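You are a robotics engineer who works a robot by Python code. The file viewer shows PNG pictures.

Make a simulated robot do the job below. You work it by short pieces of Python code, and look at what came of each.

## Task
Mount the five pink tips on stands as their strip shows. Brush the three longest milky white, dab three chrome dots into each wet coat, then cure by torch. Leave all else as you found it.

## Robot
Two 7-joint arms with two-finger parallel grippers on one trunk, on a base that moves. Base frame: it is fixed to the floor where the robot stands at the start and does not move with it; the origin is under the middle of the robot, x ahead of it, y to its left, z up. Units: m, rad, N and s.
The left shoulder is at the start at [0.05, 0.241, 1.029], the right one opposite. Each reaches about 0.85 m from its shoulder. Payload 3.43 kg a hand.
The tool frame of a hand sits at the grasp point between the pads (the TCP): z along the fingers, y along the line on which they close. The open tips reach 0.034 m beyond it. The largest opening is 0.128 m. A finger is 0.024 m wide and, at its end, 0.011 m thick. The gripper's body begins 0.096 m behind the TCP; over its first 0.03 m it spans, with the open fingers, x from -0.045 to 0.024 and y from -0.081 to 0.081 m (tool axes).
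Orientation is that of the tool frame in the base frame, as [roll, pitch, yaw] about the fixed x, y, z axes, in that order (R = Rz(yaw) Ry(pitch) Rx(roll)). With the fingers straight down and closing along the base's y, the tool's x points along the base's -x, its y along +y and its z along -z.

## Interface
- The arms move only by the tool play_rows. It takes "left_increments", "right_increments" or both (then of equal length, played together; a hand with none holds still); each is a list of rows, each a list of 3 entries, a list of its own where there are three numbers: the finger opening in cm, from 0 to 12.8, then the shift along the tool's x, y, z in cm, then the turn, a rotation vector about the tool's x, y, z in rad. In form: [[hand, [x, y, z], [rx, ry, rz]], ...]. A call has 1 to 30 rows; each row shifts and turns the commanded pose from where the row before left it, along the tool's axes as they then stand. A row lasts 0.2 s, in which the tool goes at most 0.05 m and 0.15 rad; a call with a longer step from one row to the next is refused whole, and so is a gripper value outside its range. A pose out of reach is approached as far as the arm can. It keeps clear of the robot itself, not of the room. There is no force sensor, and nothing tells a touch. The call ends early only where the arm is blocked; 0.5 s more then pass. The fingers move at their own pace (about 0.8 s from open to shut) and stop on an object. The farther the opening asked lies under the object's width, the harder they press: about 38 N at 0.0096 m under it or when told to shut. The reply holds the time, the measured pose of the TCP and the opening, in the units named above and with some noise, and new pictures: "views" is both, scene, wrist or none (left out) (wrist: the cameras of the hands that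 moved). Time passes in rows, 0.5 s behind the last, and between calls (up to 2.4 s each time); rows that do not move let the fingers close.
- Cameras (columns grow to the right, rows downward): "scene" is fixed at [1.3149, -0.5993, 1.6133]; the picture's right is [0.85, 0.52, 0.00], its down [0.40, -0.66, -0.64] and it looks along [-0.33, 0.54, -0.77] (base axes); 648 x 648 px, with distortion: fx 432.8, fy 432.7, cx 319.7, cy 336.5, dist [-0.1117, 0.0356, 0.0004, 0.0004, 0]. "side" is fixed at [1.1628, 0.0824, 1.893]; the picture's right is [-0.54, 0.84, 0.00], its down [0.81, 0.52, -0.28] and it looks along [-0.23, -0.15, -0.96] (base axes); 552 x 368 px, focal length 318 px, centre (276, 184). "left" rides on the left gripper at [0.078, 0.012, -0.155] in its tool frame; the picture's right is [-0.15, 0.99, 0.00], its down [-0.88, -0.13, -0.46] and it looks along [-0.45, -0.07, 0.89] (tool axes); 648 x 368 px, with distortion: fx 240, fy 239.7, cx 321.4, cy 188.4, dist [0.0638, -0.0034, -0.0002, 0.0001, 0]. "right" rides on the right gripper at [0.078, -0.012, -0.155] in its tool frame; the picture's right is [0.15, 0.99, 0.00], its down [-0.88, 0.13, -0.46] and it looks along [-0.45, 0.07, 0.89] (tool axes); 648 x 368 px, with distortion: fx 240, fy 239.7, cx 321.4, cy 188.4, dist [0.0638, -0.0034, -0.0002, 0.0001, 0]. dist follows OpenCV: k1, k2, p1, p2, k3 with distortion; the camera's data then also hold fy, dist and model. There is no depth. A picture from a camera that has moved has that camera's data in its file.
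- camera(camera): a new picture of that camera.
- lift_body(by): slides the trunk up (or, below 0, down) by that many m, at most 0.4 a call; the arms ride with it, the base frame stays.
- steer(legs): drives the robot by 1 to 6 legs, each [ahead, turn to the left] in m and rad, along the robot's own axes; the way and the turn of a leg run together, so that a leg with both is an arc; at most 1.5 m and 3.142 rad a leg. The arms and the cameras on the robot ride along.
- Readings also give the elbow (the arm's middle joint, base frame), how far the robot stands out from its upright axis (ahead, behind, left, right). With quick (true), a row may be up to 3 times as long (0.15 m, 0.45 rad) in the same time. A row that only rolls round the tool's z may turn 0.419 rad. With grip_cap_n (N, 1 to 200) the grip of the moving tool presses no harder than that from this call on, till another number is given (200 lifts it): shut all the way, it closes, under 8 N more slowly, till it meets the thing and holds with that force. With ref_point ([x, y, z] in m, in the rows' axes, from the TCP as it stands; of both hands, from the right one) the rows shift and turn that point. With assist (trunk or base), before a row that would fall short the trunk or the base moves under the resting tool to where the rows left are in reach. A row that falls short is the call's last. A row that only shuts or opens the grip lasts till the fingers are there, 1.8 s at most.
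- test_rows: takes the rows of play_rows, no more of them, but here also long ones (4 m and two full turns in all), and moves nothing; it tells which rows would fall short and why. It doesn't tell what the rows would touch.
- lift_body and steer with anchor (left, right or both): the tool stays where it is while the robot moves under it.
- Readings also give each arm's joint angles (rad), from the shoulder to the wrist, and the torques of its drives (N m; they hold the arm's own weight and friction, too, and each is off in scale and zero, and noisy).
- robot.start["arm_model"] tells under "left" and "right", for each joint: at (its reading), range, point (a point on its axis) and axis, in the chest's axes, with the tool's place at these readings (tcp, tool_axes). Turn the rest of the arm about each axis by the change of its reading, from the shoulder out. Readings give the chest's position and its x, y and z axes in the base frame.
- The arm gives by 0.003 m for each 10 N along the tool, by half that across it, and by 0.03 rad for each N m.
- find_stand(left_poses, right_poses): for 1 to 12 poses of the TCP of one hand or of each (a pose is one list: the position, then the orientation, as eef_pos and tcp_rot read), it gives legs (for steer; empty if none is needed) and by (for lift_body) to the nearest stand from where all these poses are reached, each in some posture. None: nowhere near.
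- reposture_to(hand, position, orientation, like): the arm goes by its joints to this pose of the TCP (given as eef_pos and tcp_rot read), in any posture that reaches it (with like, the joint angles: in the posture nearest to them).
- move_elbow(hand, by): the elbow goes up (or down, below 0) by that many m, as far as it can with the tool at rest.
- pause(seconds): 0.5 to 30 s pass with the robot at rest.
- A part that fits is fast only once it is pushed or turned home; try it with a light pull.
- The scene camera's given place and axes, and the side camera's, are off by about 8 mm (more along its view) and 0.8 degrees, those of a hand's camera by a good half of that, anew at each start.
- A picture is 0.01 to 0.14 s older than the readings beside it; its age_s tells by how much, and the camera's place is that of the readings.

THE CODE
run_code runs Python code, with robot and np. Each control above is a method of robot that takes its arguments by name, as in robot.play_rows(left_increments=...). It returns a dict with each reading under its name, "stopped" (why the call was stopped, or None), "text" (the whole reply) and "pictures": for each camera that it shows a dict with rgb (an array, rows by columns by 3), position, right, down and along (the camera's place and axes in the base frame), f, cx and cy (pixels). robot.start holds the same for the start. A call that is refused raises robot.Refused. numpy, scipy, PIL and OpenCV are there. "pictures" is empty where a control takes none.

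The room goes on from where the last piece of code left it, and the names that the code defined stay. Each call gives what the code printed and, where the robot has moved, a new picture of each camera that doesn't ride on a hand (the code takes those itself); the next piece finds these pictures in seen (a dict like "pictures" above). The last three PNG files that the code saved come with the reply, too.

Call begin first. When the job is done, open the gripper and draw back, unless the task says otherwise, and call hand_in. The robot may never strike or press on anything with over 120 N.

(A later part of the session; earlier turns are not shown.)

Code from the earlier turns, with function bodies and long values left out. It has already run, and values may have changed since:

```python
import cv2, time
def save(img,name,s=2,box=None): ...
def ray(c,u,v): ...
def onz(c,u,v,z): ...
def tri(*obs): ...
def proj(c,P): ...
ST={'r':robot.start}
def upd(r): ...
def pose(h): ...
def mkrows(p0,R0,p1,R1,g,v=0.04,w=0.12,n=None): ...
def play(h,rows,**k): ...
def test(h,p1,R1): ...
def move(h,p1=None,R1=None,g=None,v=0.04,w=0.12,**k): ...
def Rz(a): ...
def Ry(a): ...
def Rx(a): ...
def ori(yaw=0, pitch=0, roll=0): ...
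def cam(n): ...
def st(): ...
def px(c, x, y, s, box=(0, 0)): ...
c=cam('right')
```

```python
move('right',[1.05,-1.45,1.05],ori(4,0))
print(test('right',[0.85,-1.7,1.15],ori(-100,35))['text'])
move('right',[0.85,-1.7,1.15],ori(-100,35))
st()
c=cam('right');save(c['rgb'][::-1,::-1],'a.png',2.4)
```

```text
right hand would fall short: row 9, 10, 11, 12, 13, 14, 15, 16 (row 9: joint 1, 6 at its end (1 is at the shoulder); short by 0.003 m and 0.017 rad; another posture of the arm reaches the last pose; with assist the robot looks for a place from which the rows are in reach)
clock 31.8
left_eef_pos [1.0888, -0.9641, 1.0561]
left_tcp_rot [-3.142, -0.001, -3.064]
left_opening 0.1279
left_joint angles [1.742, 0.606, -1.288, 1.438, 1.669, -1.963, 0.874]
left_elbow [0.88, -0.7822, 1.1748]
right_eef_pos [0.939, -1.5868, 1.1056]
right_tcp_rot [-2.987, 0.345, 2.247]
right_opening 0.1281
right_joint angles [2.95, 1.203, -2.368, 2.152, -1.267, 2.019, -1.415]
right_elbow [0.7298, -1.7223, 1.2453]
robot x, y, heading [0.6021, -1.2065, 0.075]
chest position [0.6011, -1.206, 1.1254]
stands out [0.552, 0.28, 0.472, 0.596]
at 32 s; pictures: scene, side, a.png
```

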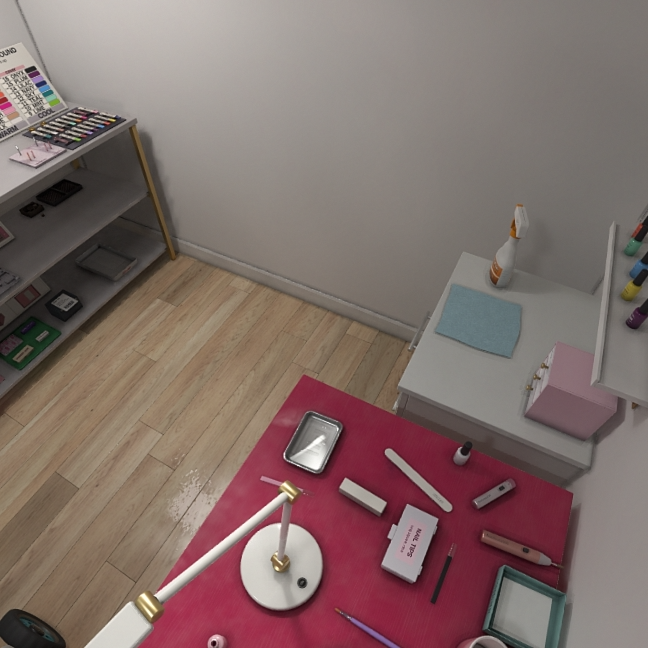

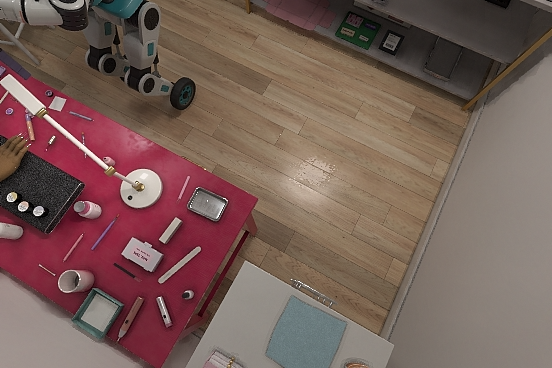

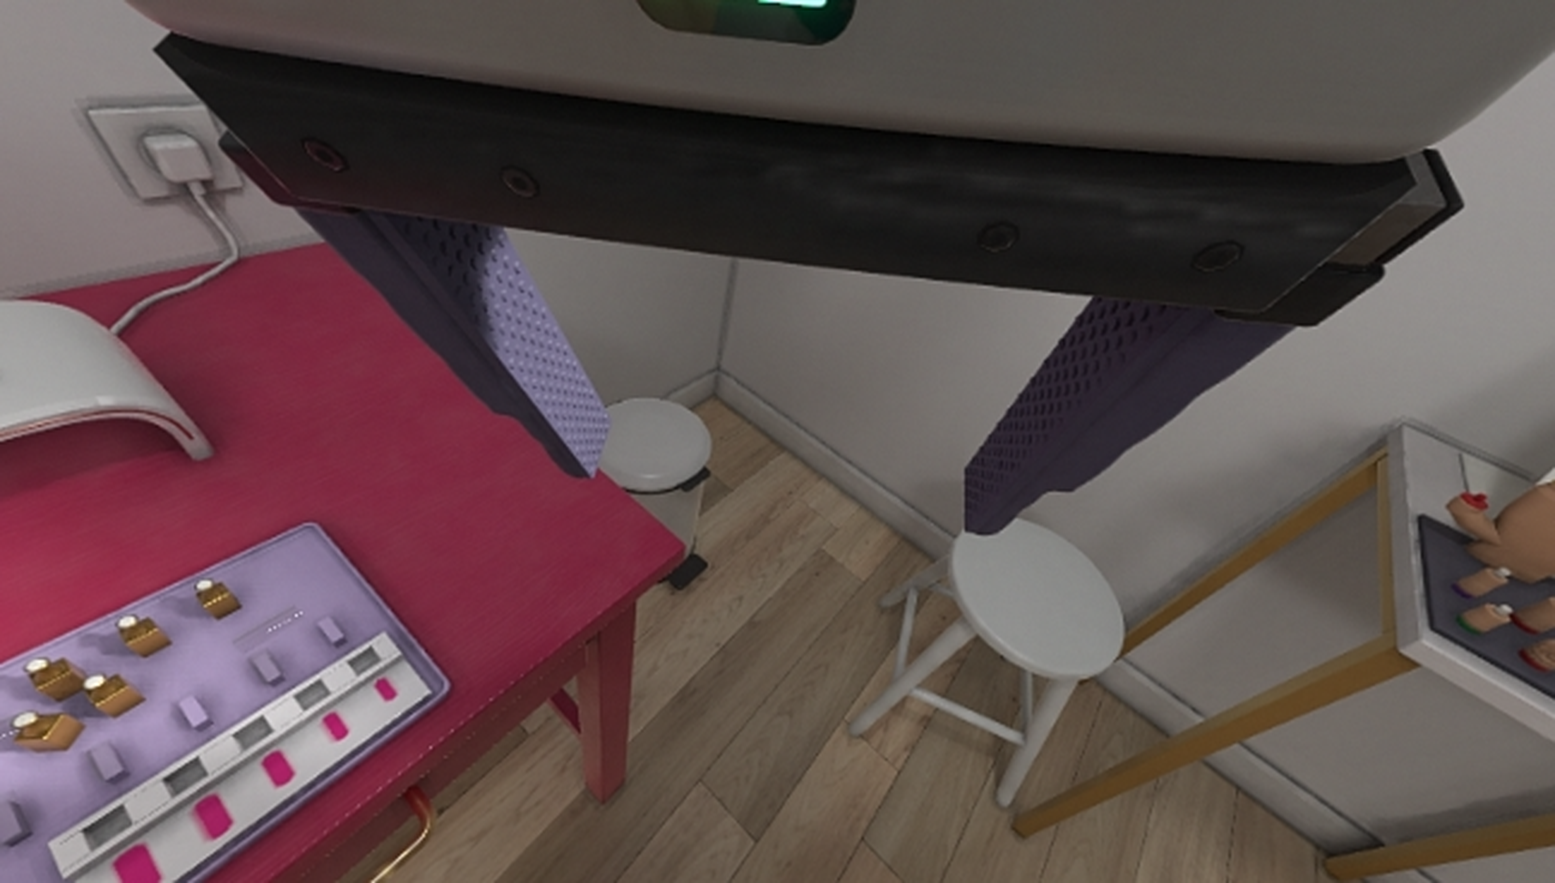

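```python
move('right',[1.05,-1.45,1.0],ori(4,0))
move('right',[1.19,-1.40,0.90],ori(4,35))
move('right',[1.22,-1.40,0.84],ori(4,45))
st()
def avg(n,k=3):
    cs=[cam(n) for i in range(k)]
    c=dict(cs[-1]);c['rgb']=np.mean([x['rgb'] for x in cs],0).round().astype(np.uint8)
    for a in ['position','right','down','along']: c[a]=np.mean([x[a] for x in cs],0)
    return c
c=avg('right');save(c['rgb'][::-1,::-1],'a.png',2.4)
print(c['position'])
```

```text
clock 36.8
left_eef_pos [1.0879, -0.9645, 1.0561]
left_tcp_rot [-3.142, -0.001, -3.064]
left_opening 0.1279
left_joint angles [1.738, 0.607, -1.29, 1.442, 1.667, -1.96, 0.874]
left_elbow [0.8784, -0.7805, 1.1786]
right_eef_pos [1.2201, -1.399, 0.8411]
right_tcp_rot [-3.141, 0.78, -3.076]
right_opening 0.1281
right_joint angles [1.71, 0.801, -2.149, 1.829, -2.52, 0.852, -1.573]
right_elbow [0.913, -1.636, 1.1447]
robot x, y, heading [0.6021, -1.2065, 0.075]
chest position [0.6009, -1.2063, 1.1278]
stands out [0.635, 0.28, 0.472, 0.525]
[ 1.0548 -1.4217  0.8959]
at 37 s; pictures: scene, side, a.png
```

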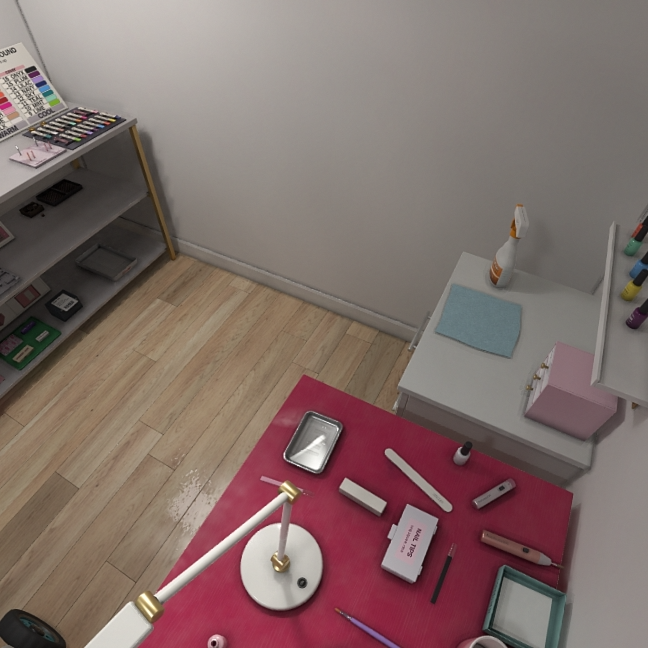

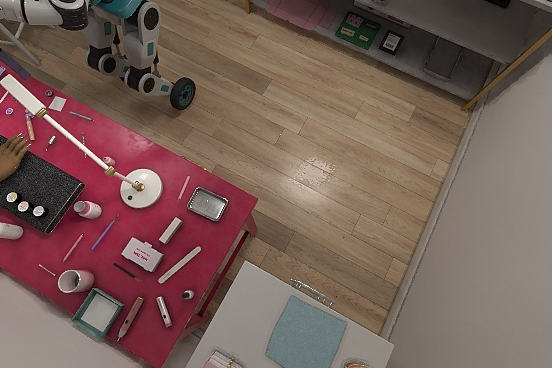

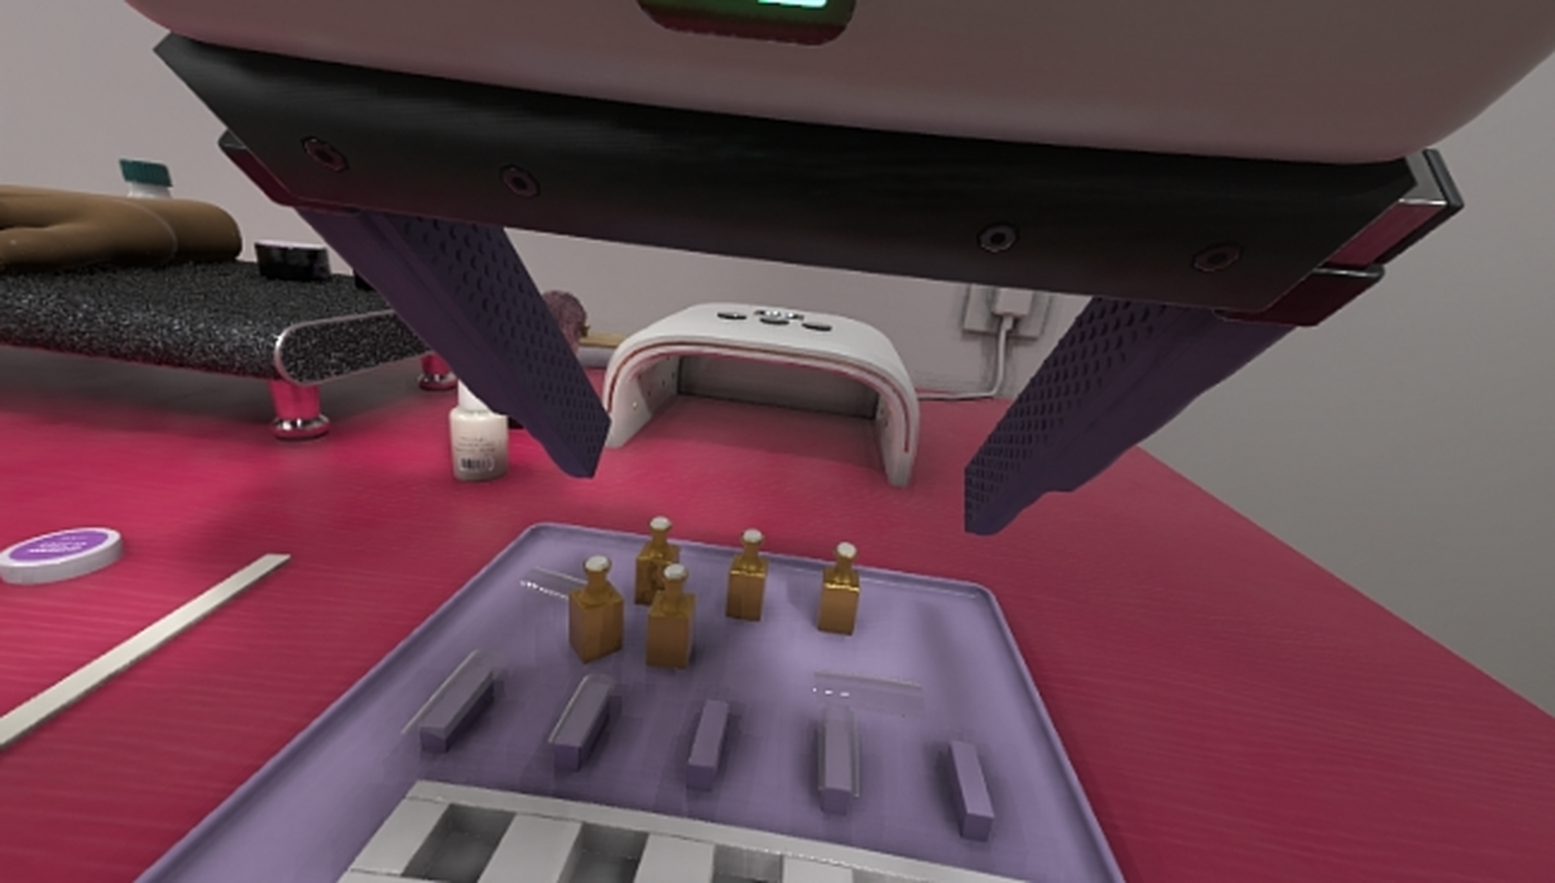

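```python
C1=c
im=c['rgb'][::-1,::-1]
save(im,'a.png',6,(160,205,430,360))
cr=im[205:360,160:430].astype(float)
m=cr.reshape(-1,3).mean(0)
lab=cv2.cvtColor(im[205:360,160:430].copy(),cv2.COLOR_RGB2LAB).astype(float)
ref=np.median(lab.reshape(-1,3),0)
lab[...,1:]=128+(lab[...,1:]-ref[1:])*5
lab[...,0]=128+(lab[...,0]-ref[0])*2
save(cv2.cvtColor(np.clip(lab,0,255).astype(np.uint8),cv2.COLOR_LAB2RGB),'b.png',6)
```

```text
at 37 s; pictures: a.png, b.png
```

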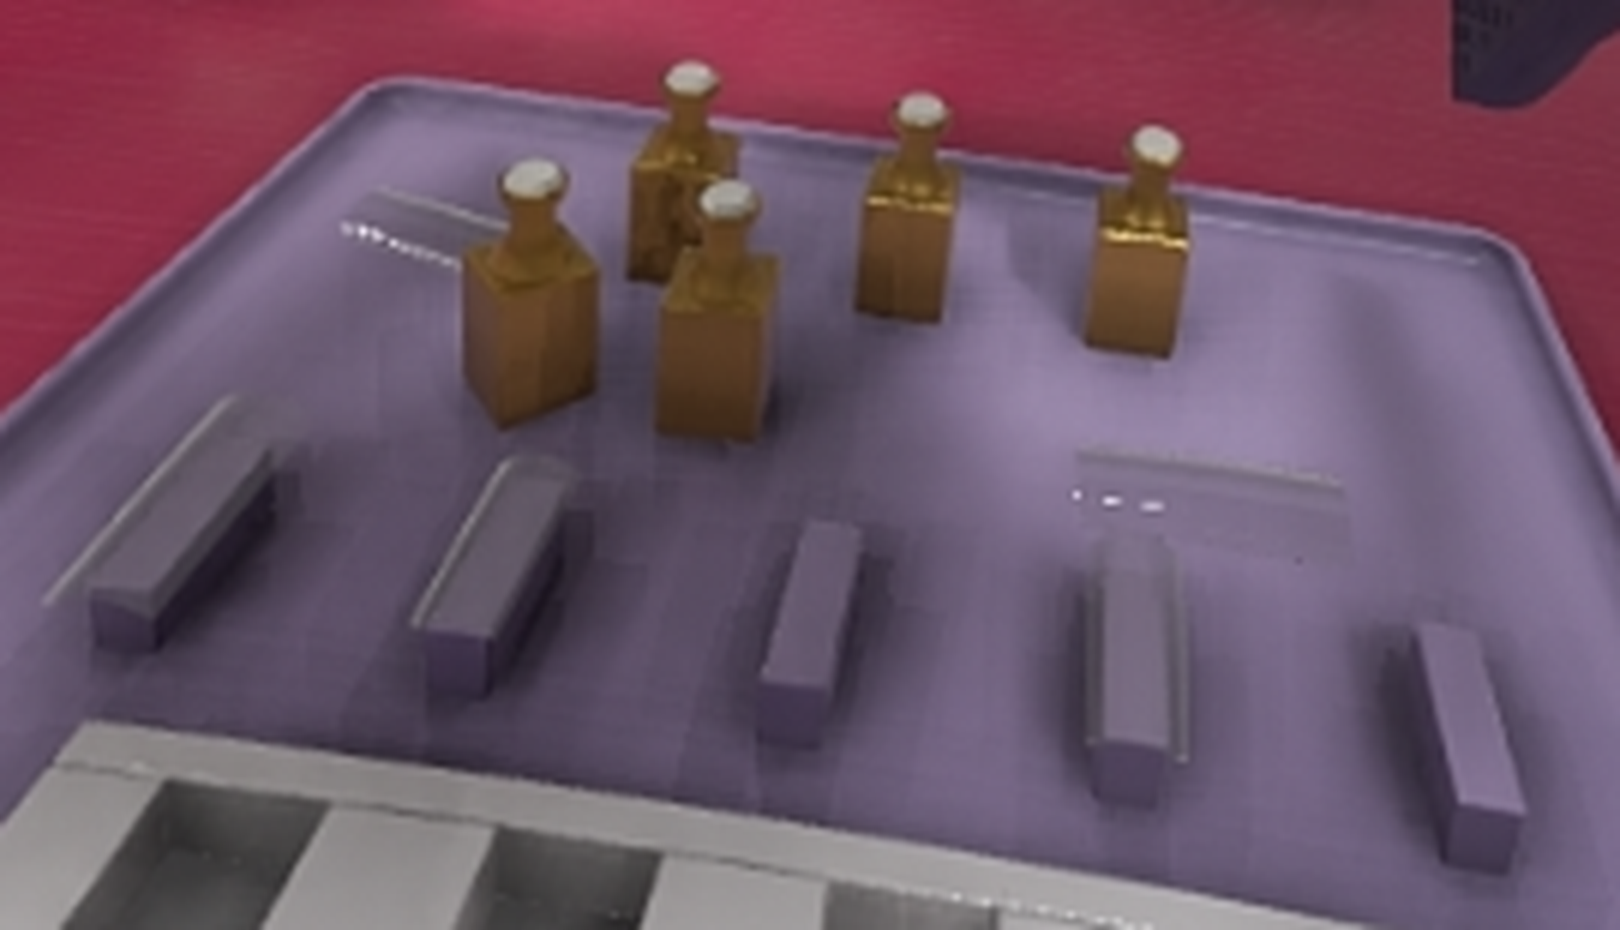

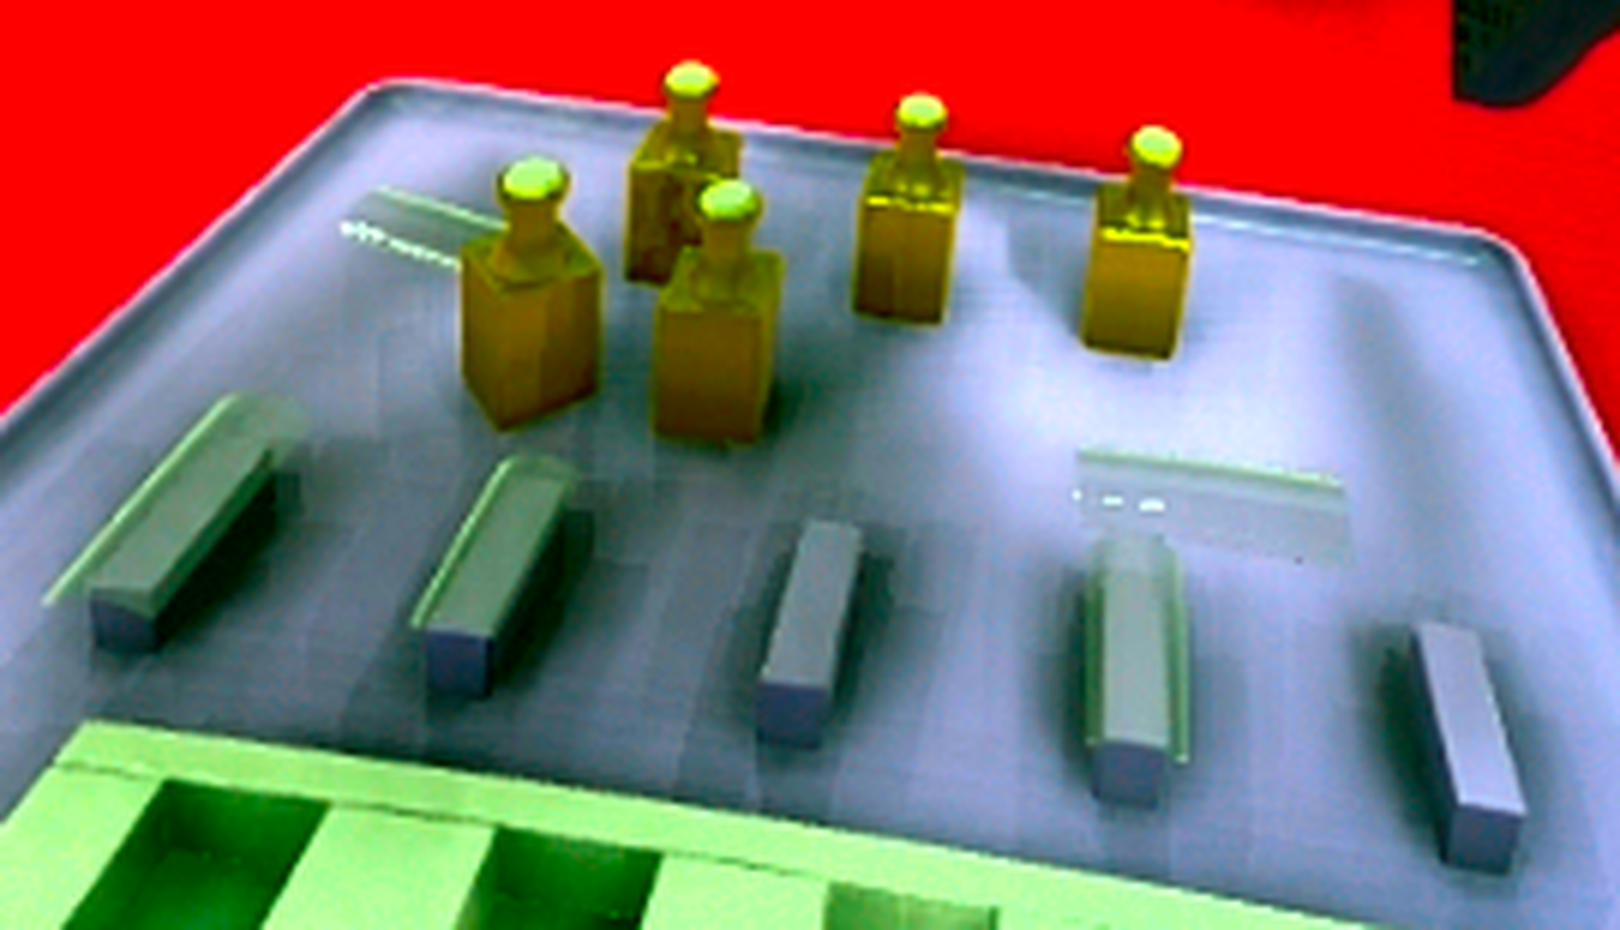

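```python
for n,(x,y) in dict(r2=(490,560),r3=(810,600),r4=(1130,660),r5=(1470,710),e1=(140,505),e2=(455,540),flo=(1220,510),bg=(1220,400),edge=(1200,465),strip=(380,880)).items():
    u,v=int(160+x/6),int(205+y/6); print(n,im[v,u])
move('right',[1.18,-1.40,0.95],ori(4,30))
move('right',[1.25,-1.33,0.98],ori(15,15))
c=avg('right');save(c['rgb'][::-1,::-1],'a.png',2.4);C2=c
move('left',[1.08,-1.04,0.95],ori(4,0))
c=avg('left');save(c['rgb'][::-1,::-1],'b.png',2.4);C3=c
st()
```

```text
r2 [ 98  89 104]
r3 [100  87 109]
r4 [119 107 129]
r5 [120 105 134]
e1 [94 86 96]
e2 [93 85 97]
flo [125 111 139]
bg [148 132 166]
edge [133 122 141]
strip [146 143 143]
clock 40.4
left_eef_pos [1.0797, -1.04, 0.9525]
left_tcp_rot [-3.139, 0.001, -3.069]
left_opening 0.1279
left_joint angles [1.653, 0.524, -1.497, 1.576, 1.642, -1.681, 1.054]
left_elbow [0.8978, -0.8046, 1.1504]
right_eef_pos [1.2477, -1.331, 0.9823]
right_tcp_rot [-3.14, 0.266, -2.879]
right_opening 0.1281
right_joint angles [1.929, 0.426, -1.958, 1.152, -1.306, 1.267, -2.653]
right_elbow [0.9511, -1.5322, 1.2251]
robot x, y, heading [0.6021, -1.2065, 0.075]
chest position [0.601, -1.2055, 1.1287]
stands out [0.668, 0.28, 0.442, 0.425]
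at 40 s; pictures: scene, side, a.png, b.png
```

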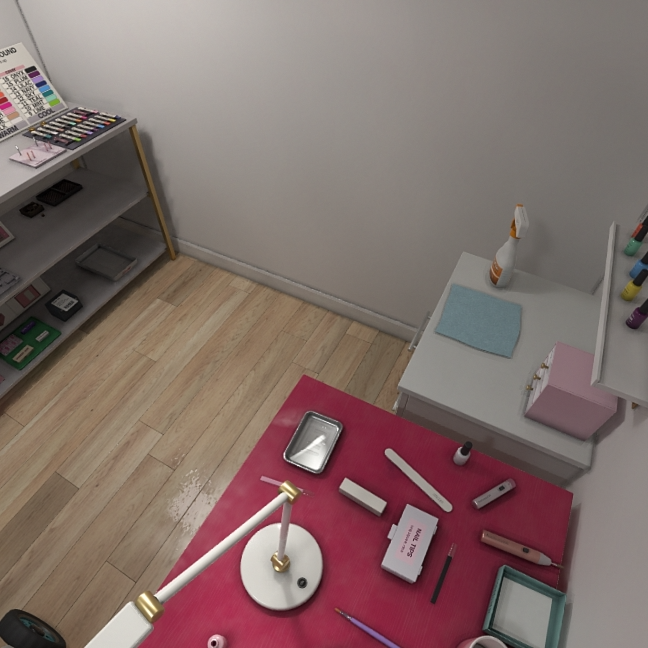

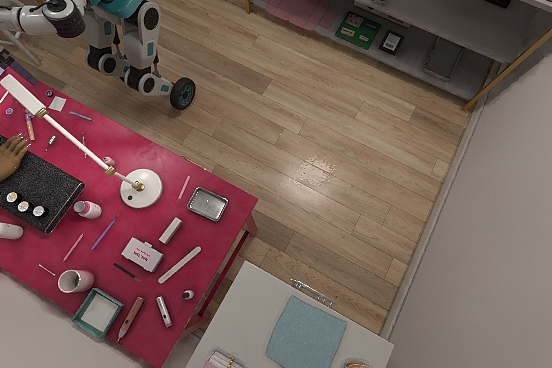

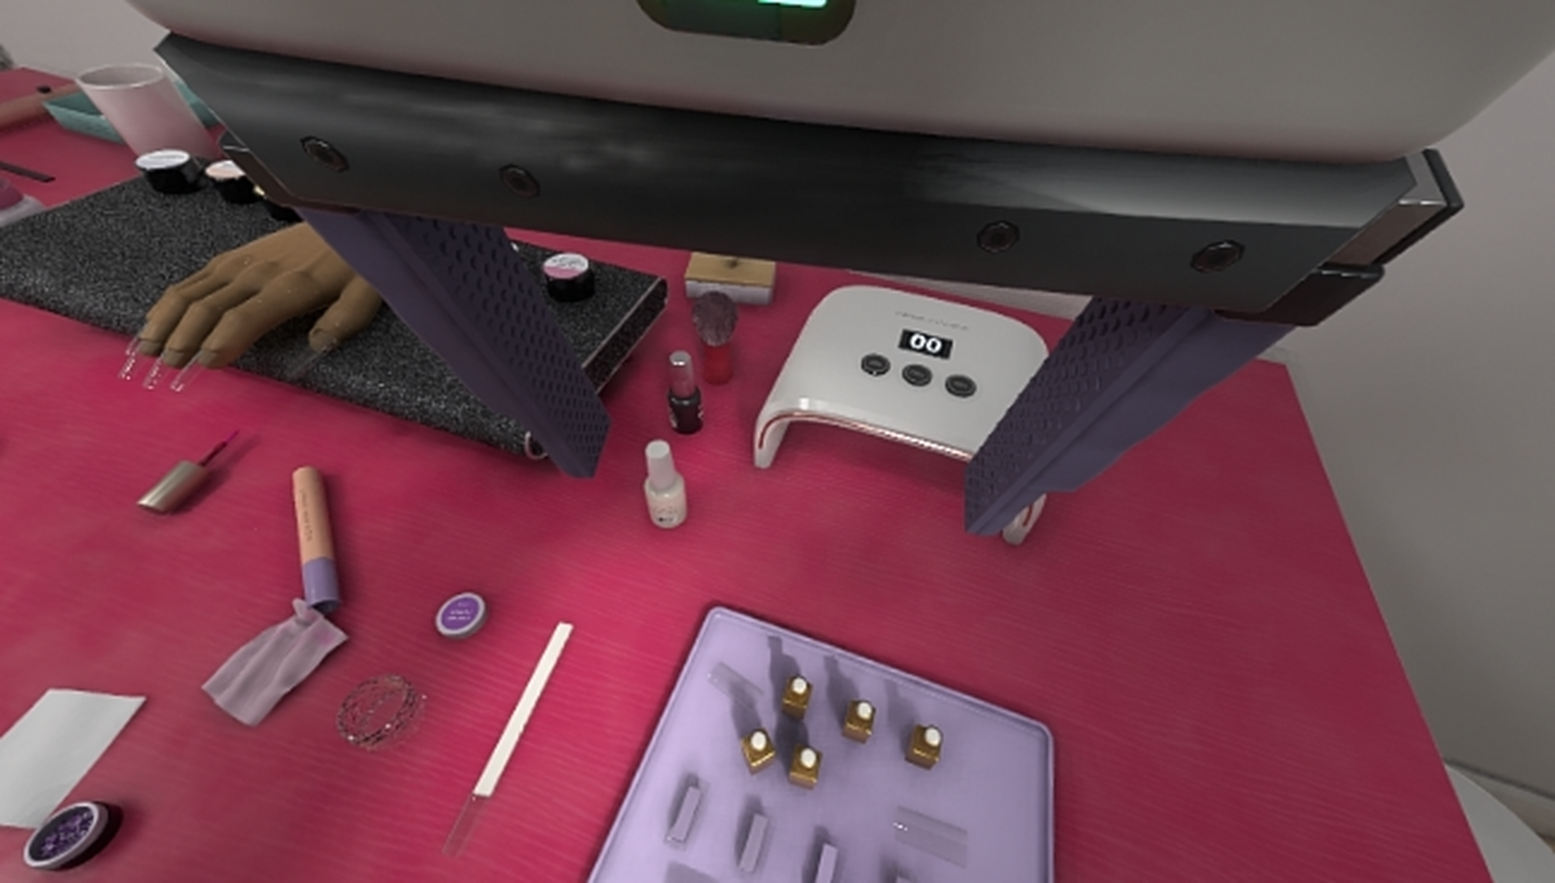

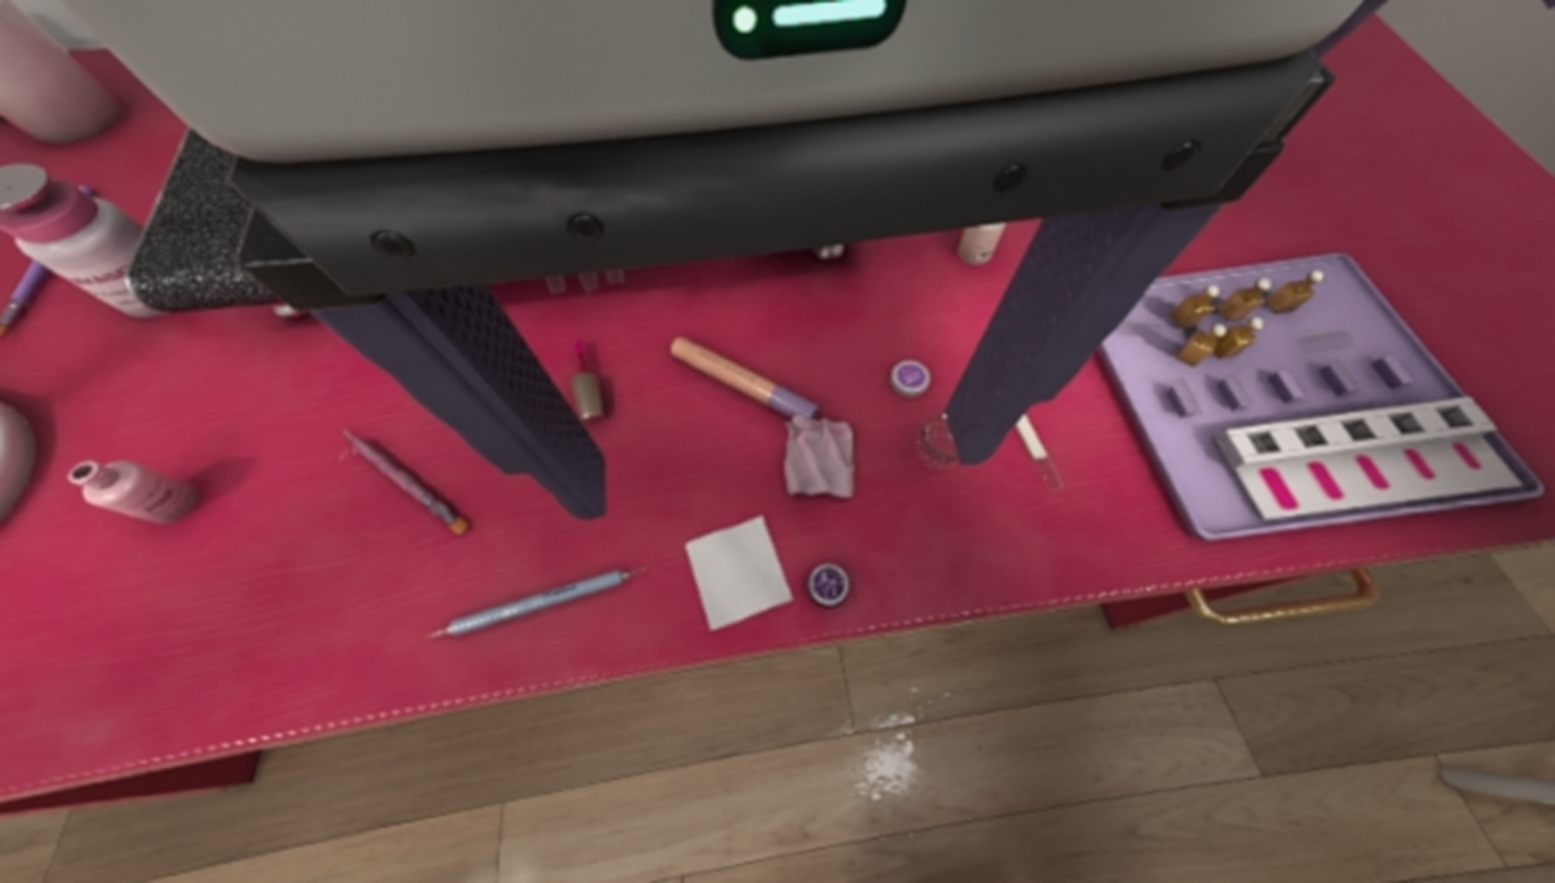

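```python
move('left',[1.03,-1.0,1.05],ori(4,0))
move('right',[1.05,-1.38,1.08],ori(4,0))
upd(robot.steer(legs=[[-0.22,0],[0,-1.65]]))
def base():
    x,y,h=ST['r']['robot x, y, heading'];return np.array([x,y,0]),np.degrees(h)
def rel(p):
    b,h=base();return b+Rz(h)@np.array(p,float)
b,h=base()
move('right',rel([0.5,-0.2,1.2]),ori(h,25))
c=avg('right',2);save(c['rgb'][::-1,::-1],'a.png',2.4);C4=c
upd(robot.steer(legs=[[0,-1.0]]))
c=avg('right',2);save(c['rgb'][::-1,::-1],'b.png',2.4);C5=c
st()
```

```text
clock 53.1
left_eef_pos [0.1124, -1.6199, 1.0477]
left_tcp_rot [-3.141, -0.002, 0.6]
left_opening 0.1279
left_joint angles [1.868, 0.674, -1.459, 1.707, 1.848, -1.827, 1.073]
left_elbow [0.3791, -1.7329, 1.2022]
right_eef_pos [-0.1415, -1.3448, 1.1996]
right_tcp_rot [3.142, 0.432, 0.611]
right_opening 0.1281
right_joint angles [2.433, 0.672, -1.815, 1.602, -1.237, 1.592, -2.253]
right_elbow [-0.0395, -1.0008, 1.3173]
robot x, y, heading [0.3815, -1.2227, -2.531]
chest position [0.3791, -1.2233, 1.1266]
stands out [0.523, 0.28, 0.483, 0.488]
at 53 s; pictures: scene, side, a.png, b.png
```

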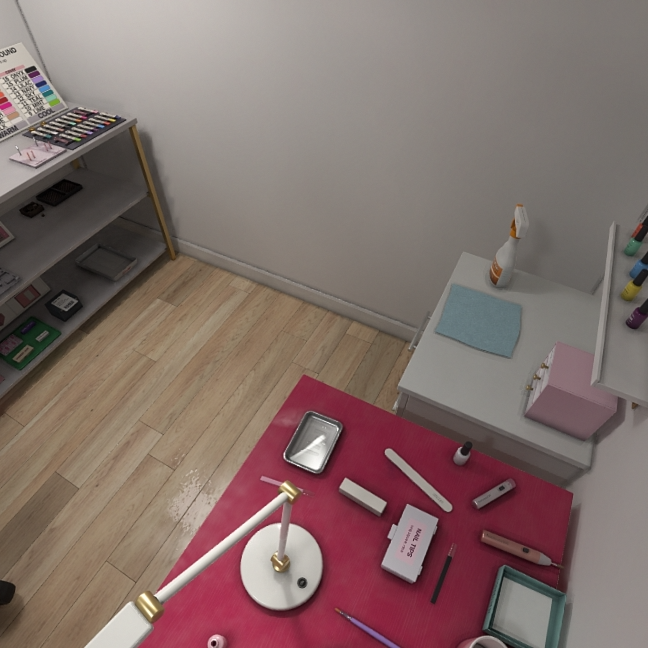

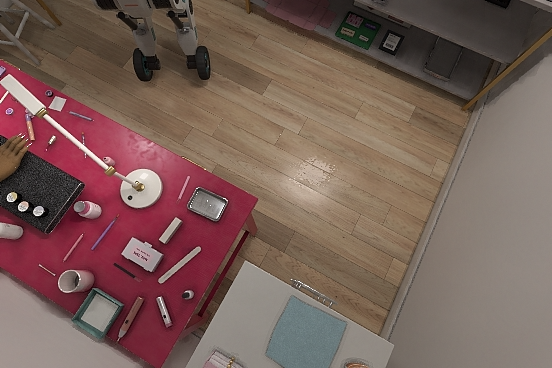

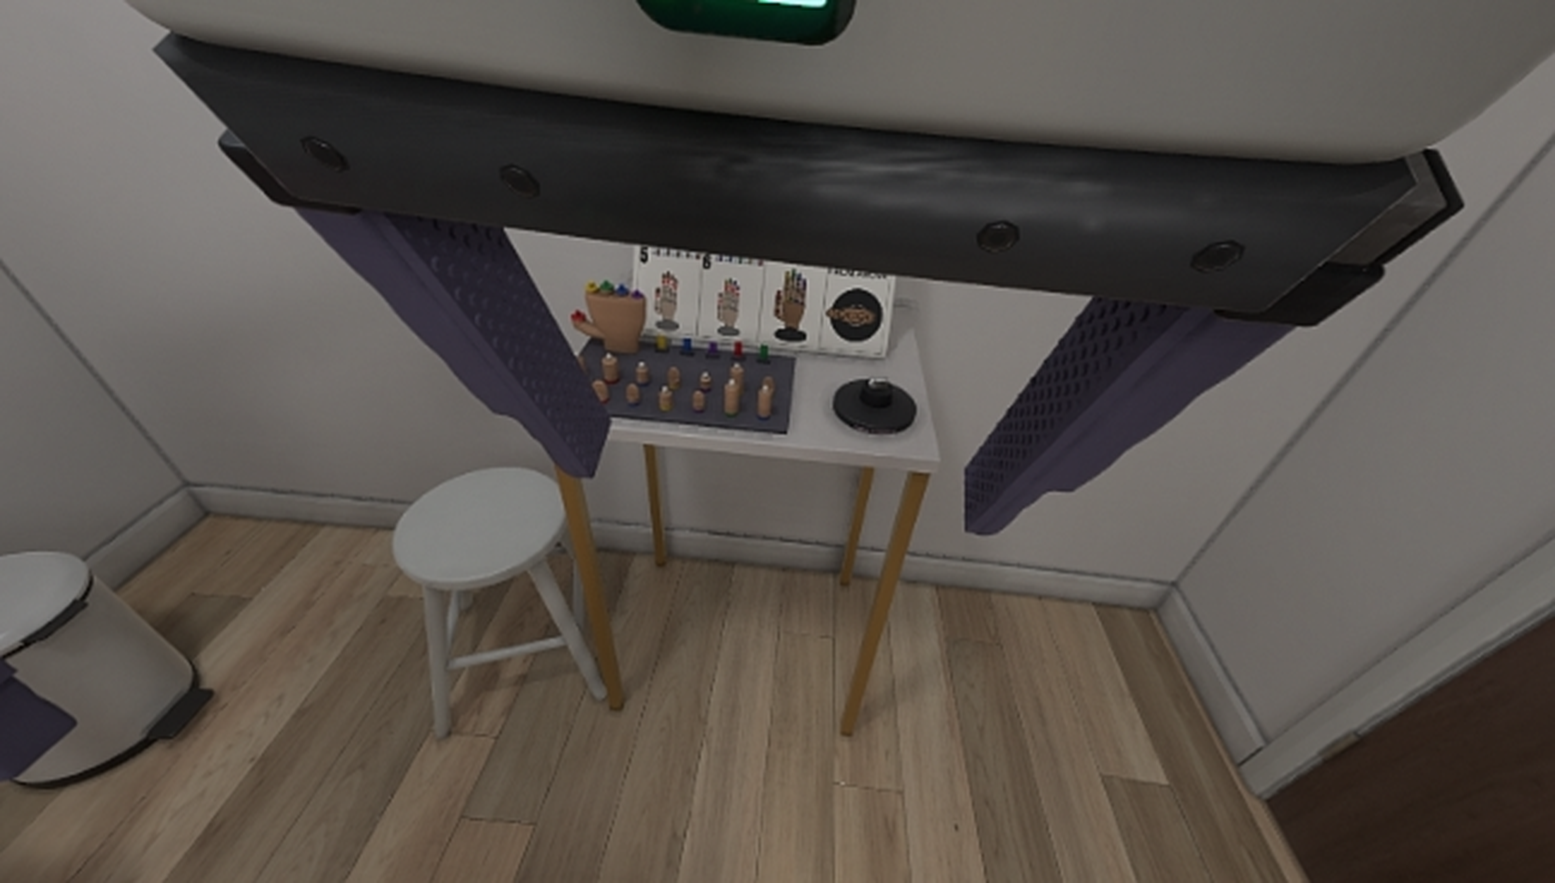

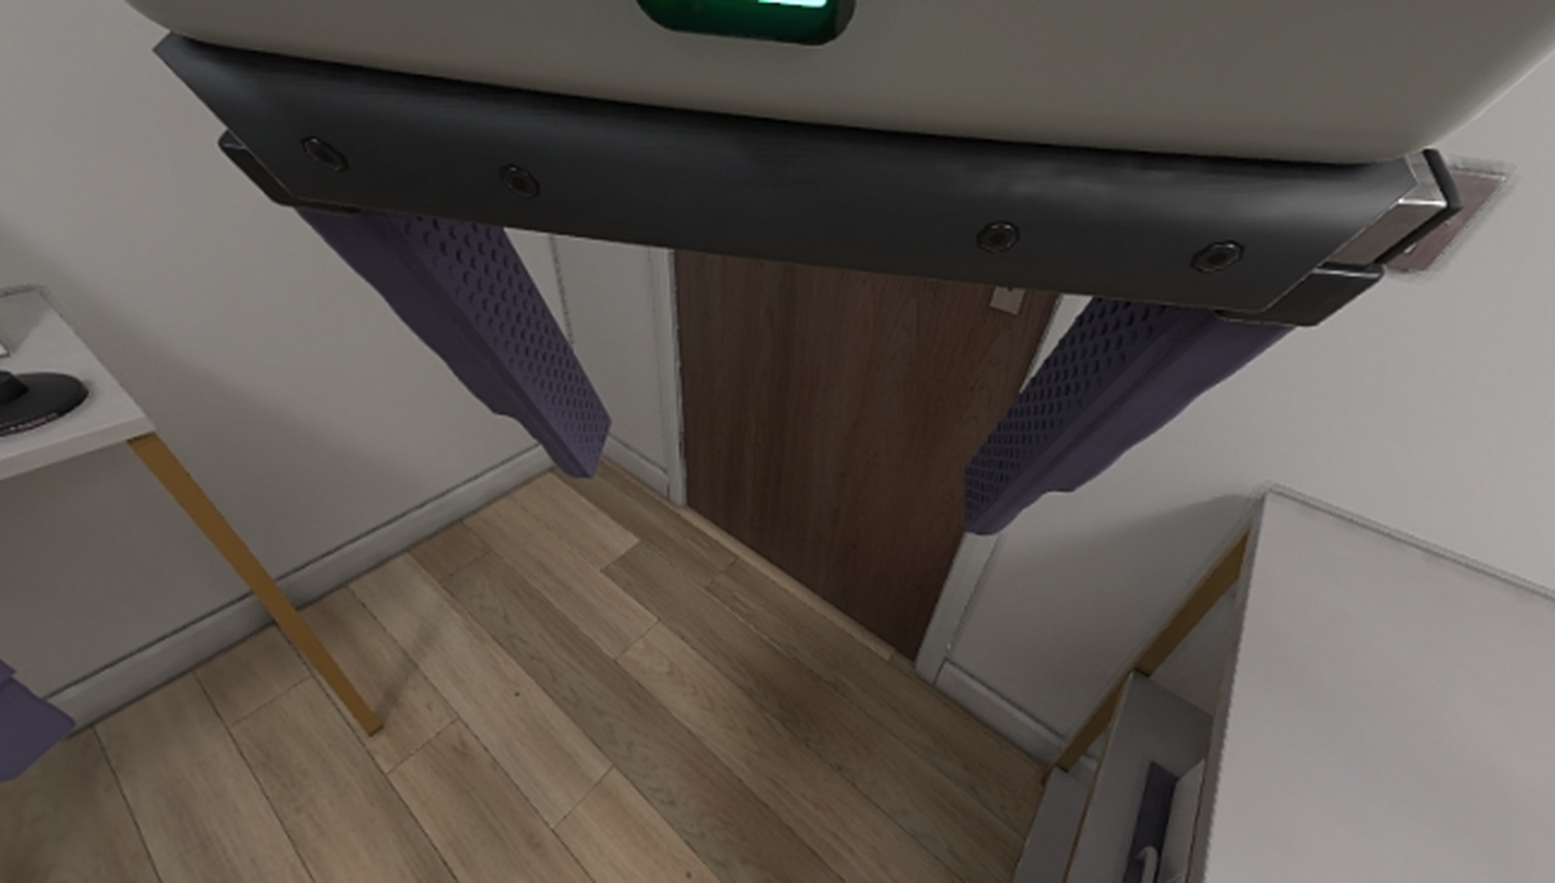

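```python
upd(robot.steer(legs=[[0,-1.3]]))
c=avg('right',2);save(c['rgb'][::-1,::-1],'a.png',2.4);C6=c
c=avg('left',2);save(c['rgb'][::-1,::-1],'b.png',2.4);C7=c
st()
```

```text
clock 56.8
left_eef_pos [-0.077, -1.0778, 1.0479]
left_tcp_rot [3.14, 0.001, -0.686]
left_opening 0.1279
left_joint angles [1.866, 0.674, -1.459, 1.707, 1.848, -1.827, 1.073]
left_elbow [-0.113, -1.3671, 1.2015]
right_eef_pos [0.1149, -0.7578, 1.1984]
right_tcp_rot [-3.141, 0.434, -0.673]
right_opening 0.1281
right_joint angles [2.433, 0.674, -1.815, 1.602, -1.237, 1.592, -2.253]
right_elbow [0.4706, -0.7587, 1.3145]
robot x, y, heading [0.3799, -1.2238, 2.466]
chest position [0.3792, -1.2232, 1.1266]
stands out [0.523, 0.28, 0.483, 0.488]
at 57 s; pictures: scene, side, a.png, b.png
```

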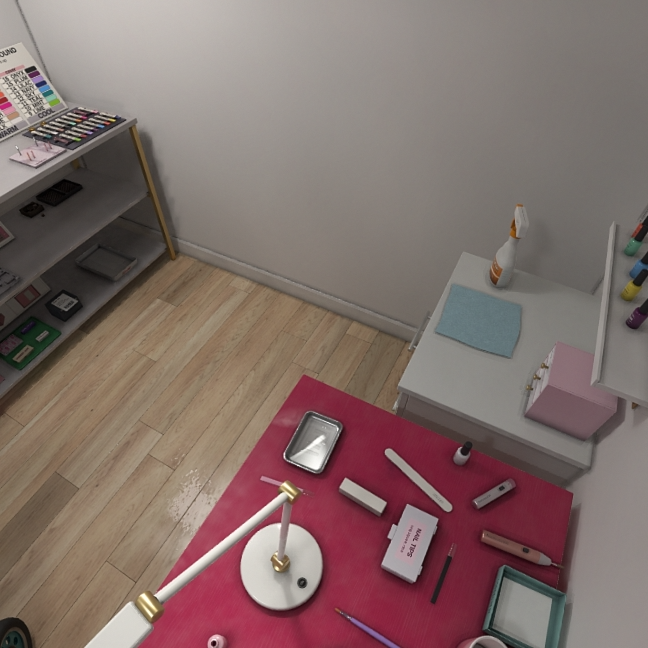

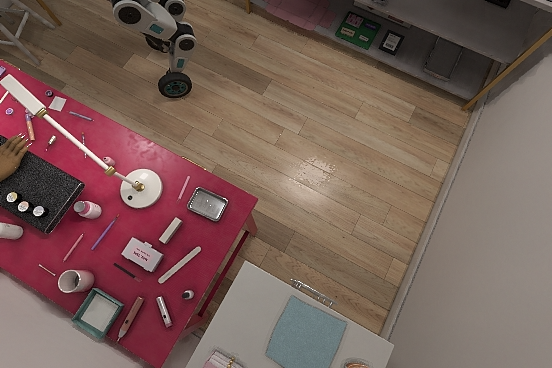

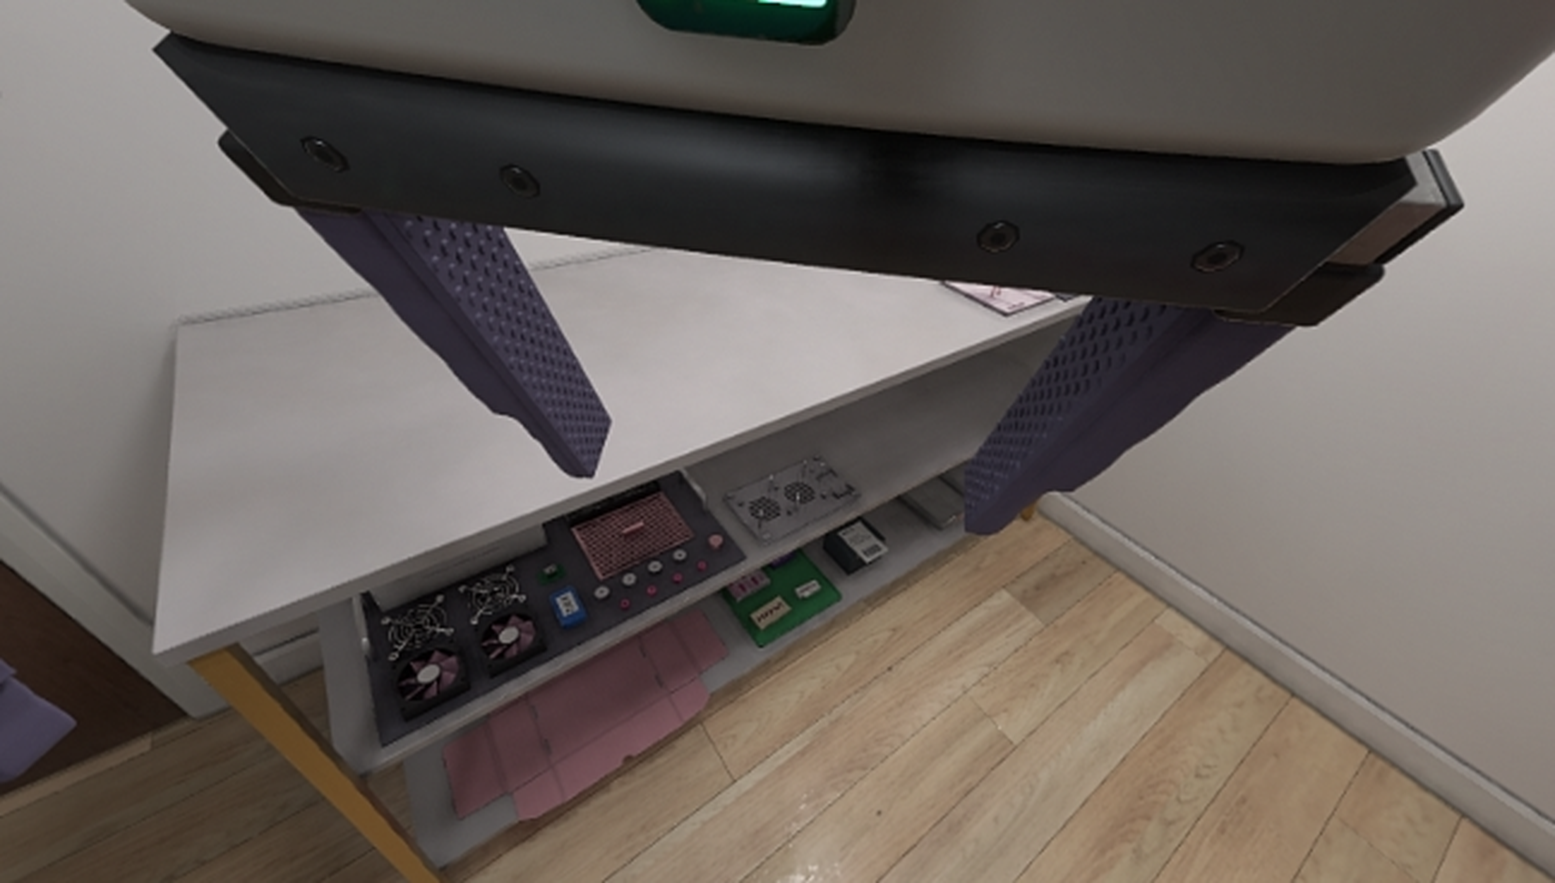

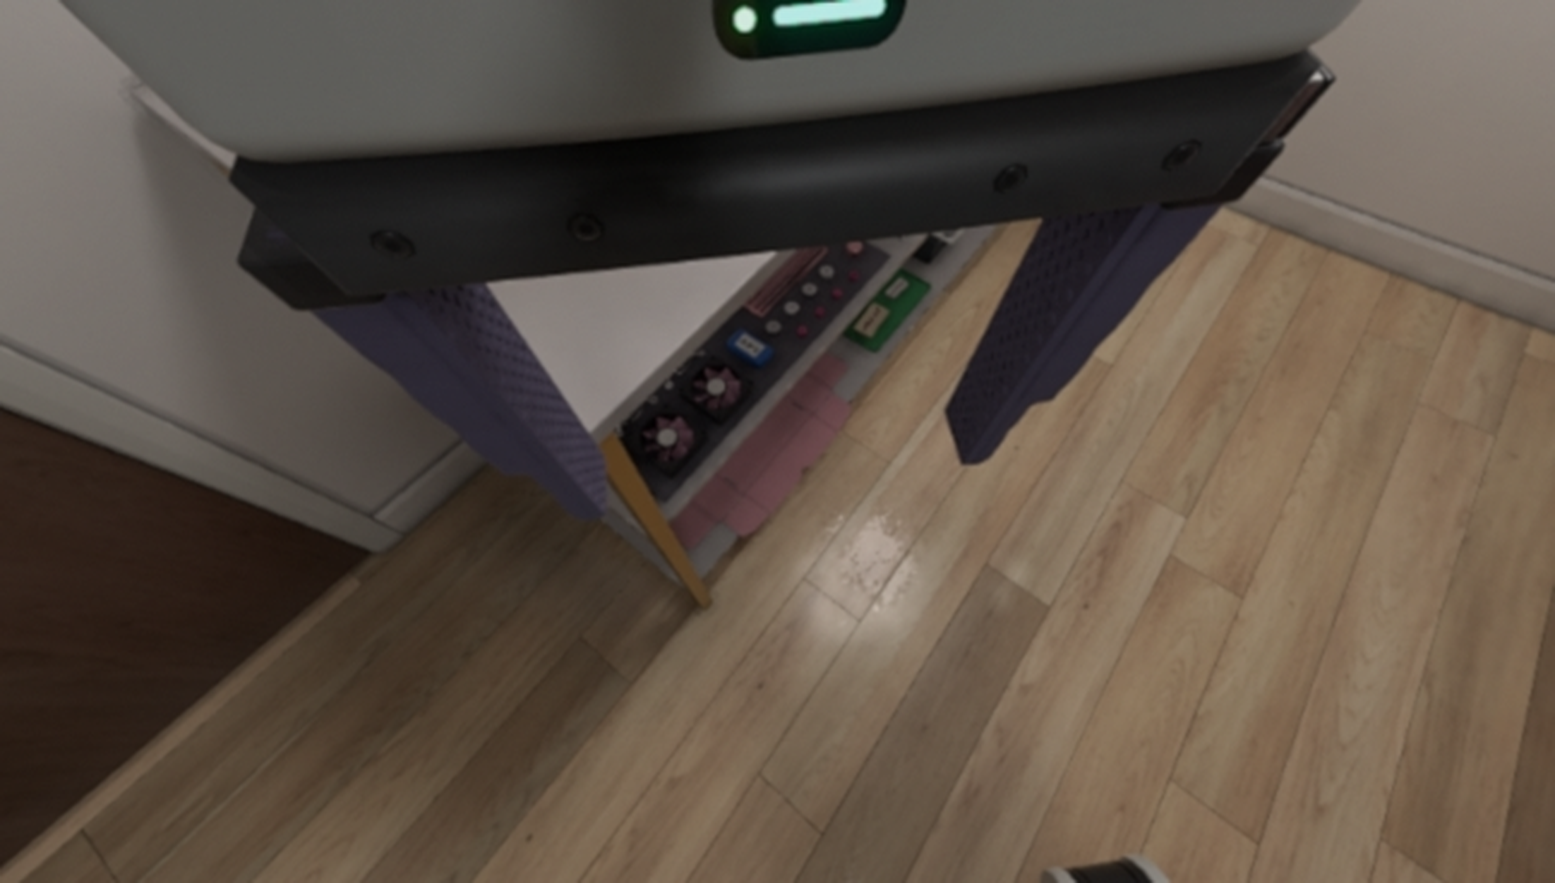

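```python
def turn_to(hd):
    b,h=base();d=(hd-h+180)%360-180
    return upd(robot.steer(legs=[[0,float(np.radians(d))]]))
def goto(x,y,hd,back=False):
    b,h=base();d=np.array([x,y])-b[:2];L=np.linalg.norm(d)
    a=np.degrees(np.arctan2(d[1],d[0]))+(180 if back else 0)
    turn_to(a)
    upd(robot.steer(legs=[[float(-L if back else L),0]]))
    turn_to(hd);print(base())
b,h=base()
move('right',rel([0.42,-0.2,1.08]),ori(h,0))
goto(0.30,-0.1,4)
st()
```

```text
(array([ 0.2676, -0.0943,  0.    ]), np.float64(4.182591904455009))
clock 70.7
left_eef_pos [0.6995, 0.1067, 1.0474]
left_tcp_rot [3.141, -0.001, -3.079]
left_opening 0.1279
left_joint angles [1.864, 0.67, -1.457, 1.705, 1.847, -1.827, 1.075]
left_elbow [0.5319, 0.3405, 1.2035]
right_eef_pos [0.6985, -0.2655, 1.0813]
right_tcp_rot [-3.141, 0.004, -3.069]
right_opening 0.1281
right_joint angles [2.276, 0.742, -1.868, 1.77, -1.04, 1.667, -2.168]
right_elbow [0.5341, -0.5164, 1.28]
robot x, y, heading [0.2676, -0.0943, 0.073]
chest position [0.2674, -0.0961, 1.126]
stands out [0.492, 0.28, 0.482, 0.505]
at 71 s; pictures: scene, side
```

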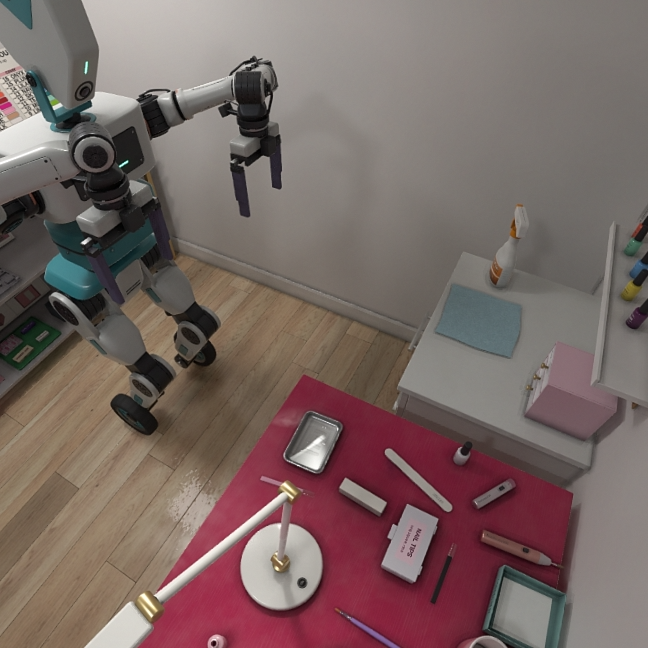

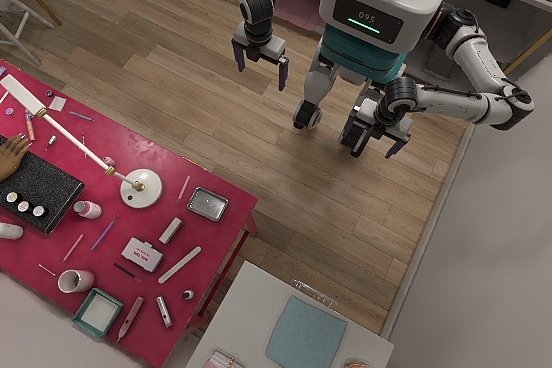

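```python
upd(robot.steer(legs=[[0.32,0]]))
move('right',[1.08,-0.23,0.85],ori(4,0))
c=avg('right',3);save(c['rgb'][::-1,::-1],'a.png',2.4);C8=c
save(c['rgb'][::-1,::-1],'b.png',6,(220,130,420,300))
st()
```

```text
clock 74.7
left_eef_pos [1.0229, 0.1283, 1.0478]
left_tcp_rot [3.14, 0.0, -3.083]
left_opening 0.1279
left_joint angles [1.864, 0.672, -1.457, 1.707, 1.847, -1.827, 1.075]
left_elbow [0.8546, 0.3635, 1.2019]
right_eef_pos [1.081, -0.229, 0.8497]
right_tcp_rot [-3.14, 0.003, -3.07]
right_opening 0.1281
right_joint angles [1.827, 0.642, -2.053, 1.696, -1.4, 1.229, -2.169]
right_elbow [0.9211, -0.4635, 1.1851]
robot x, y, heading [0.5916, -0.0748, 0.065]
chest position [0.5895, -0.0735, 1.1256]
stands out [0.526, 0.28, 0.483, 0.485]
at 75 s; pictures: scene, side, a.png, b.png
```

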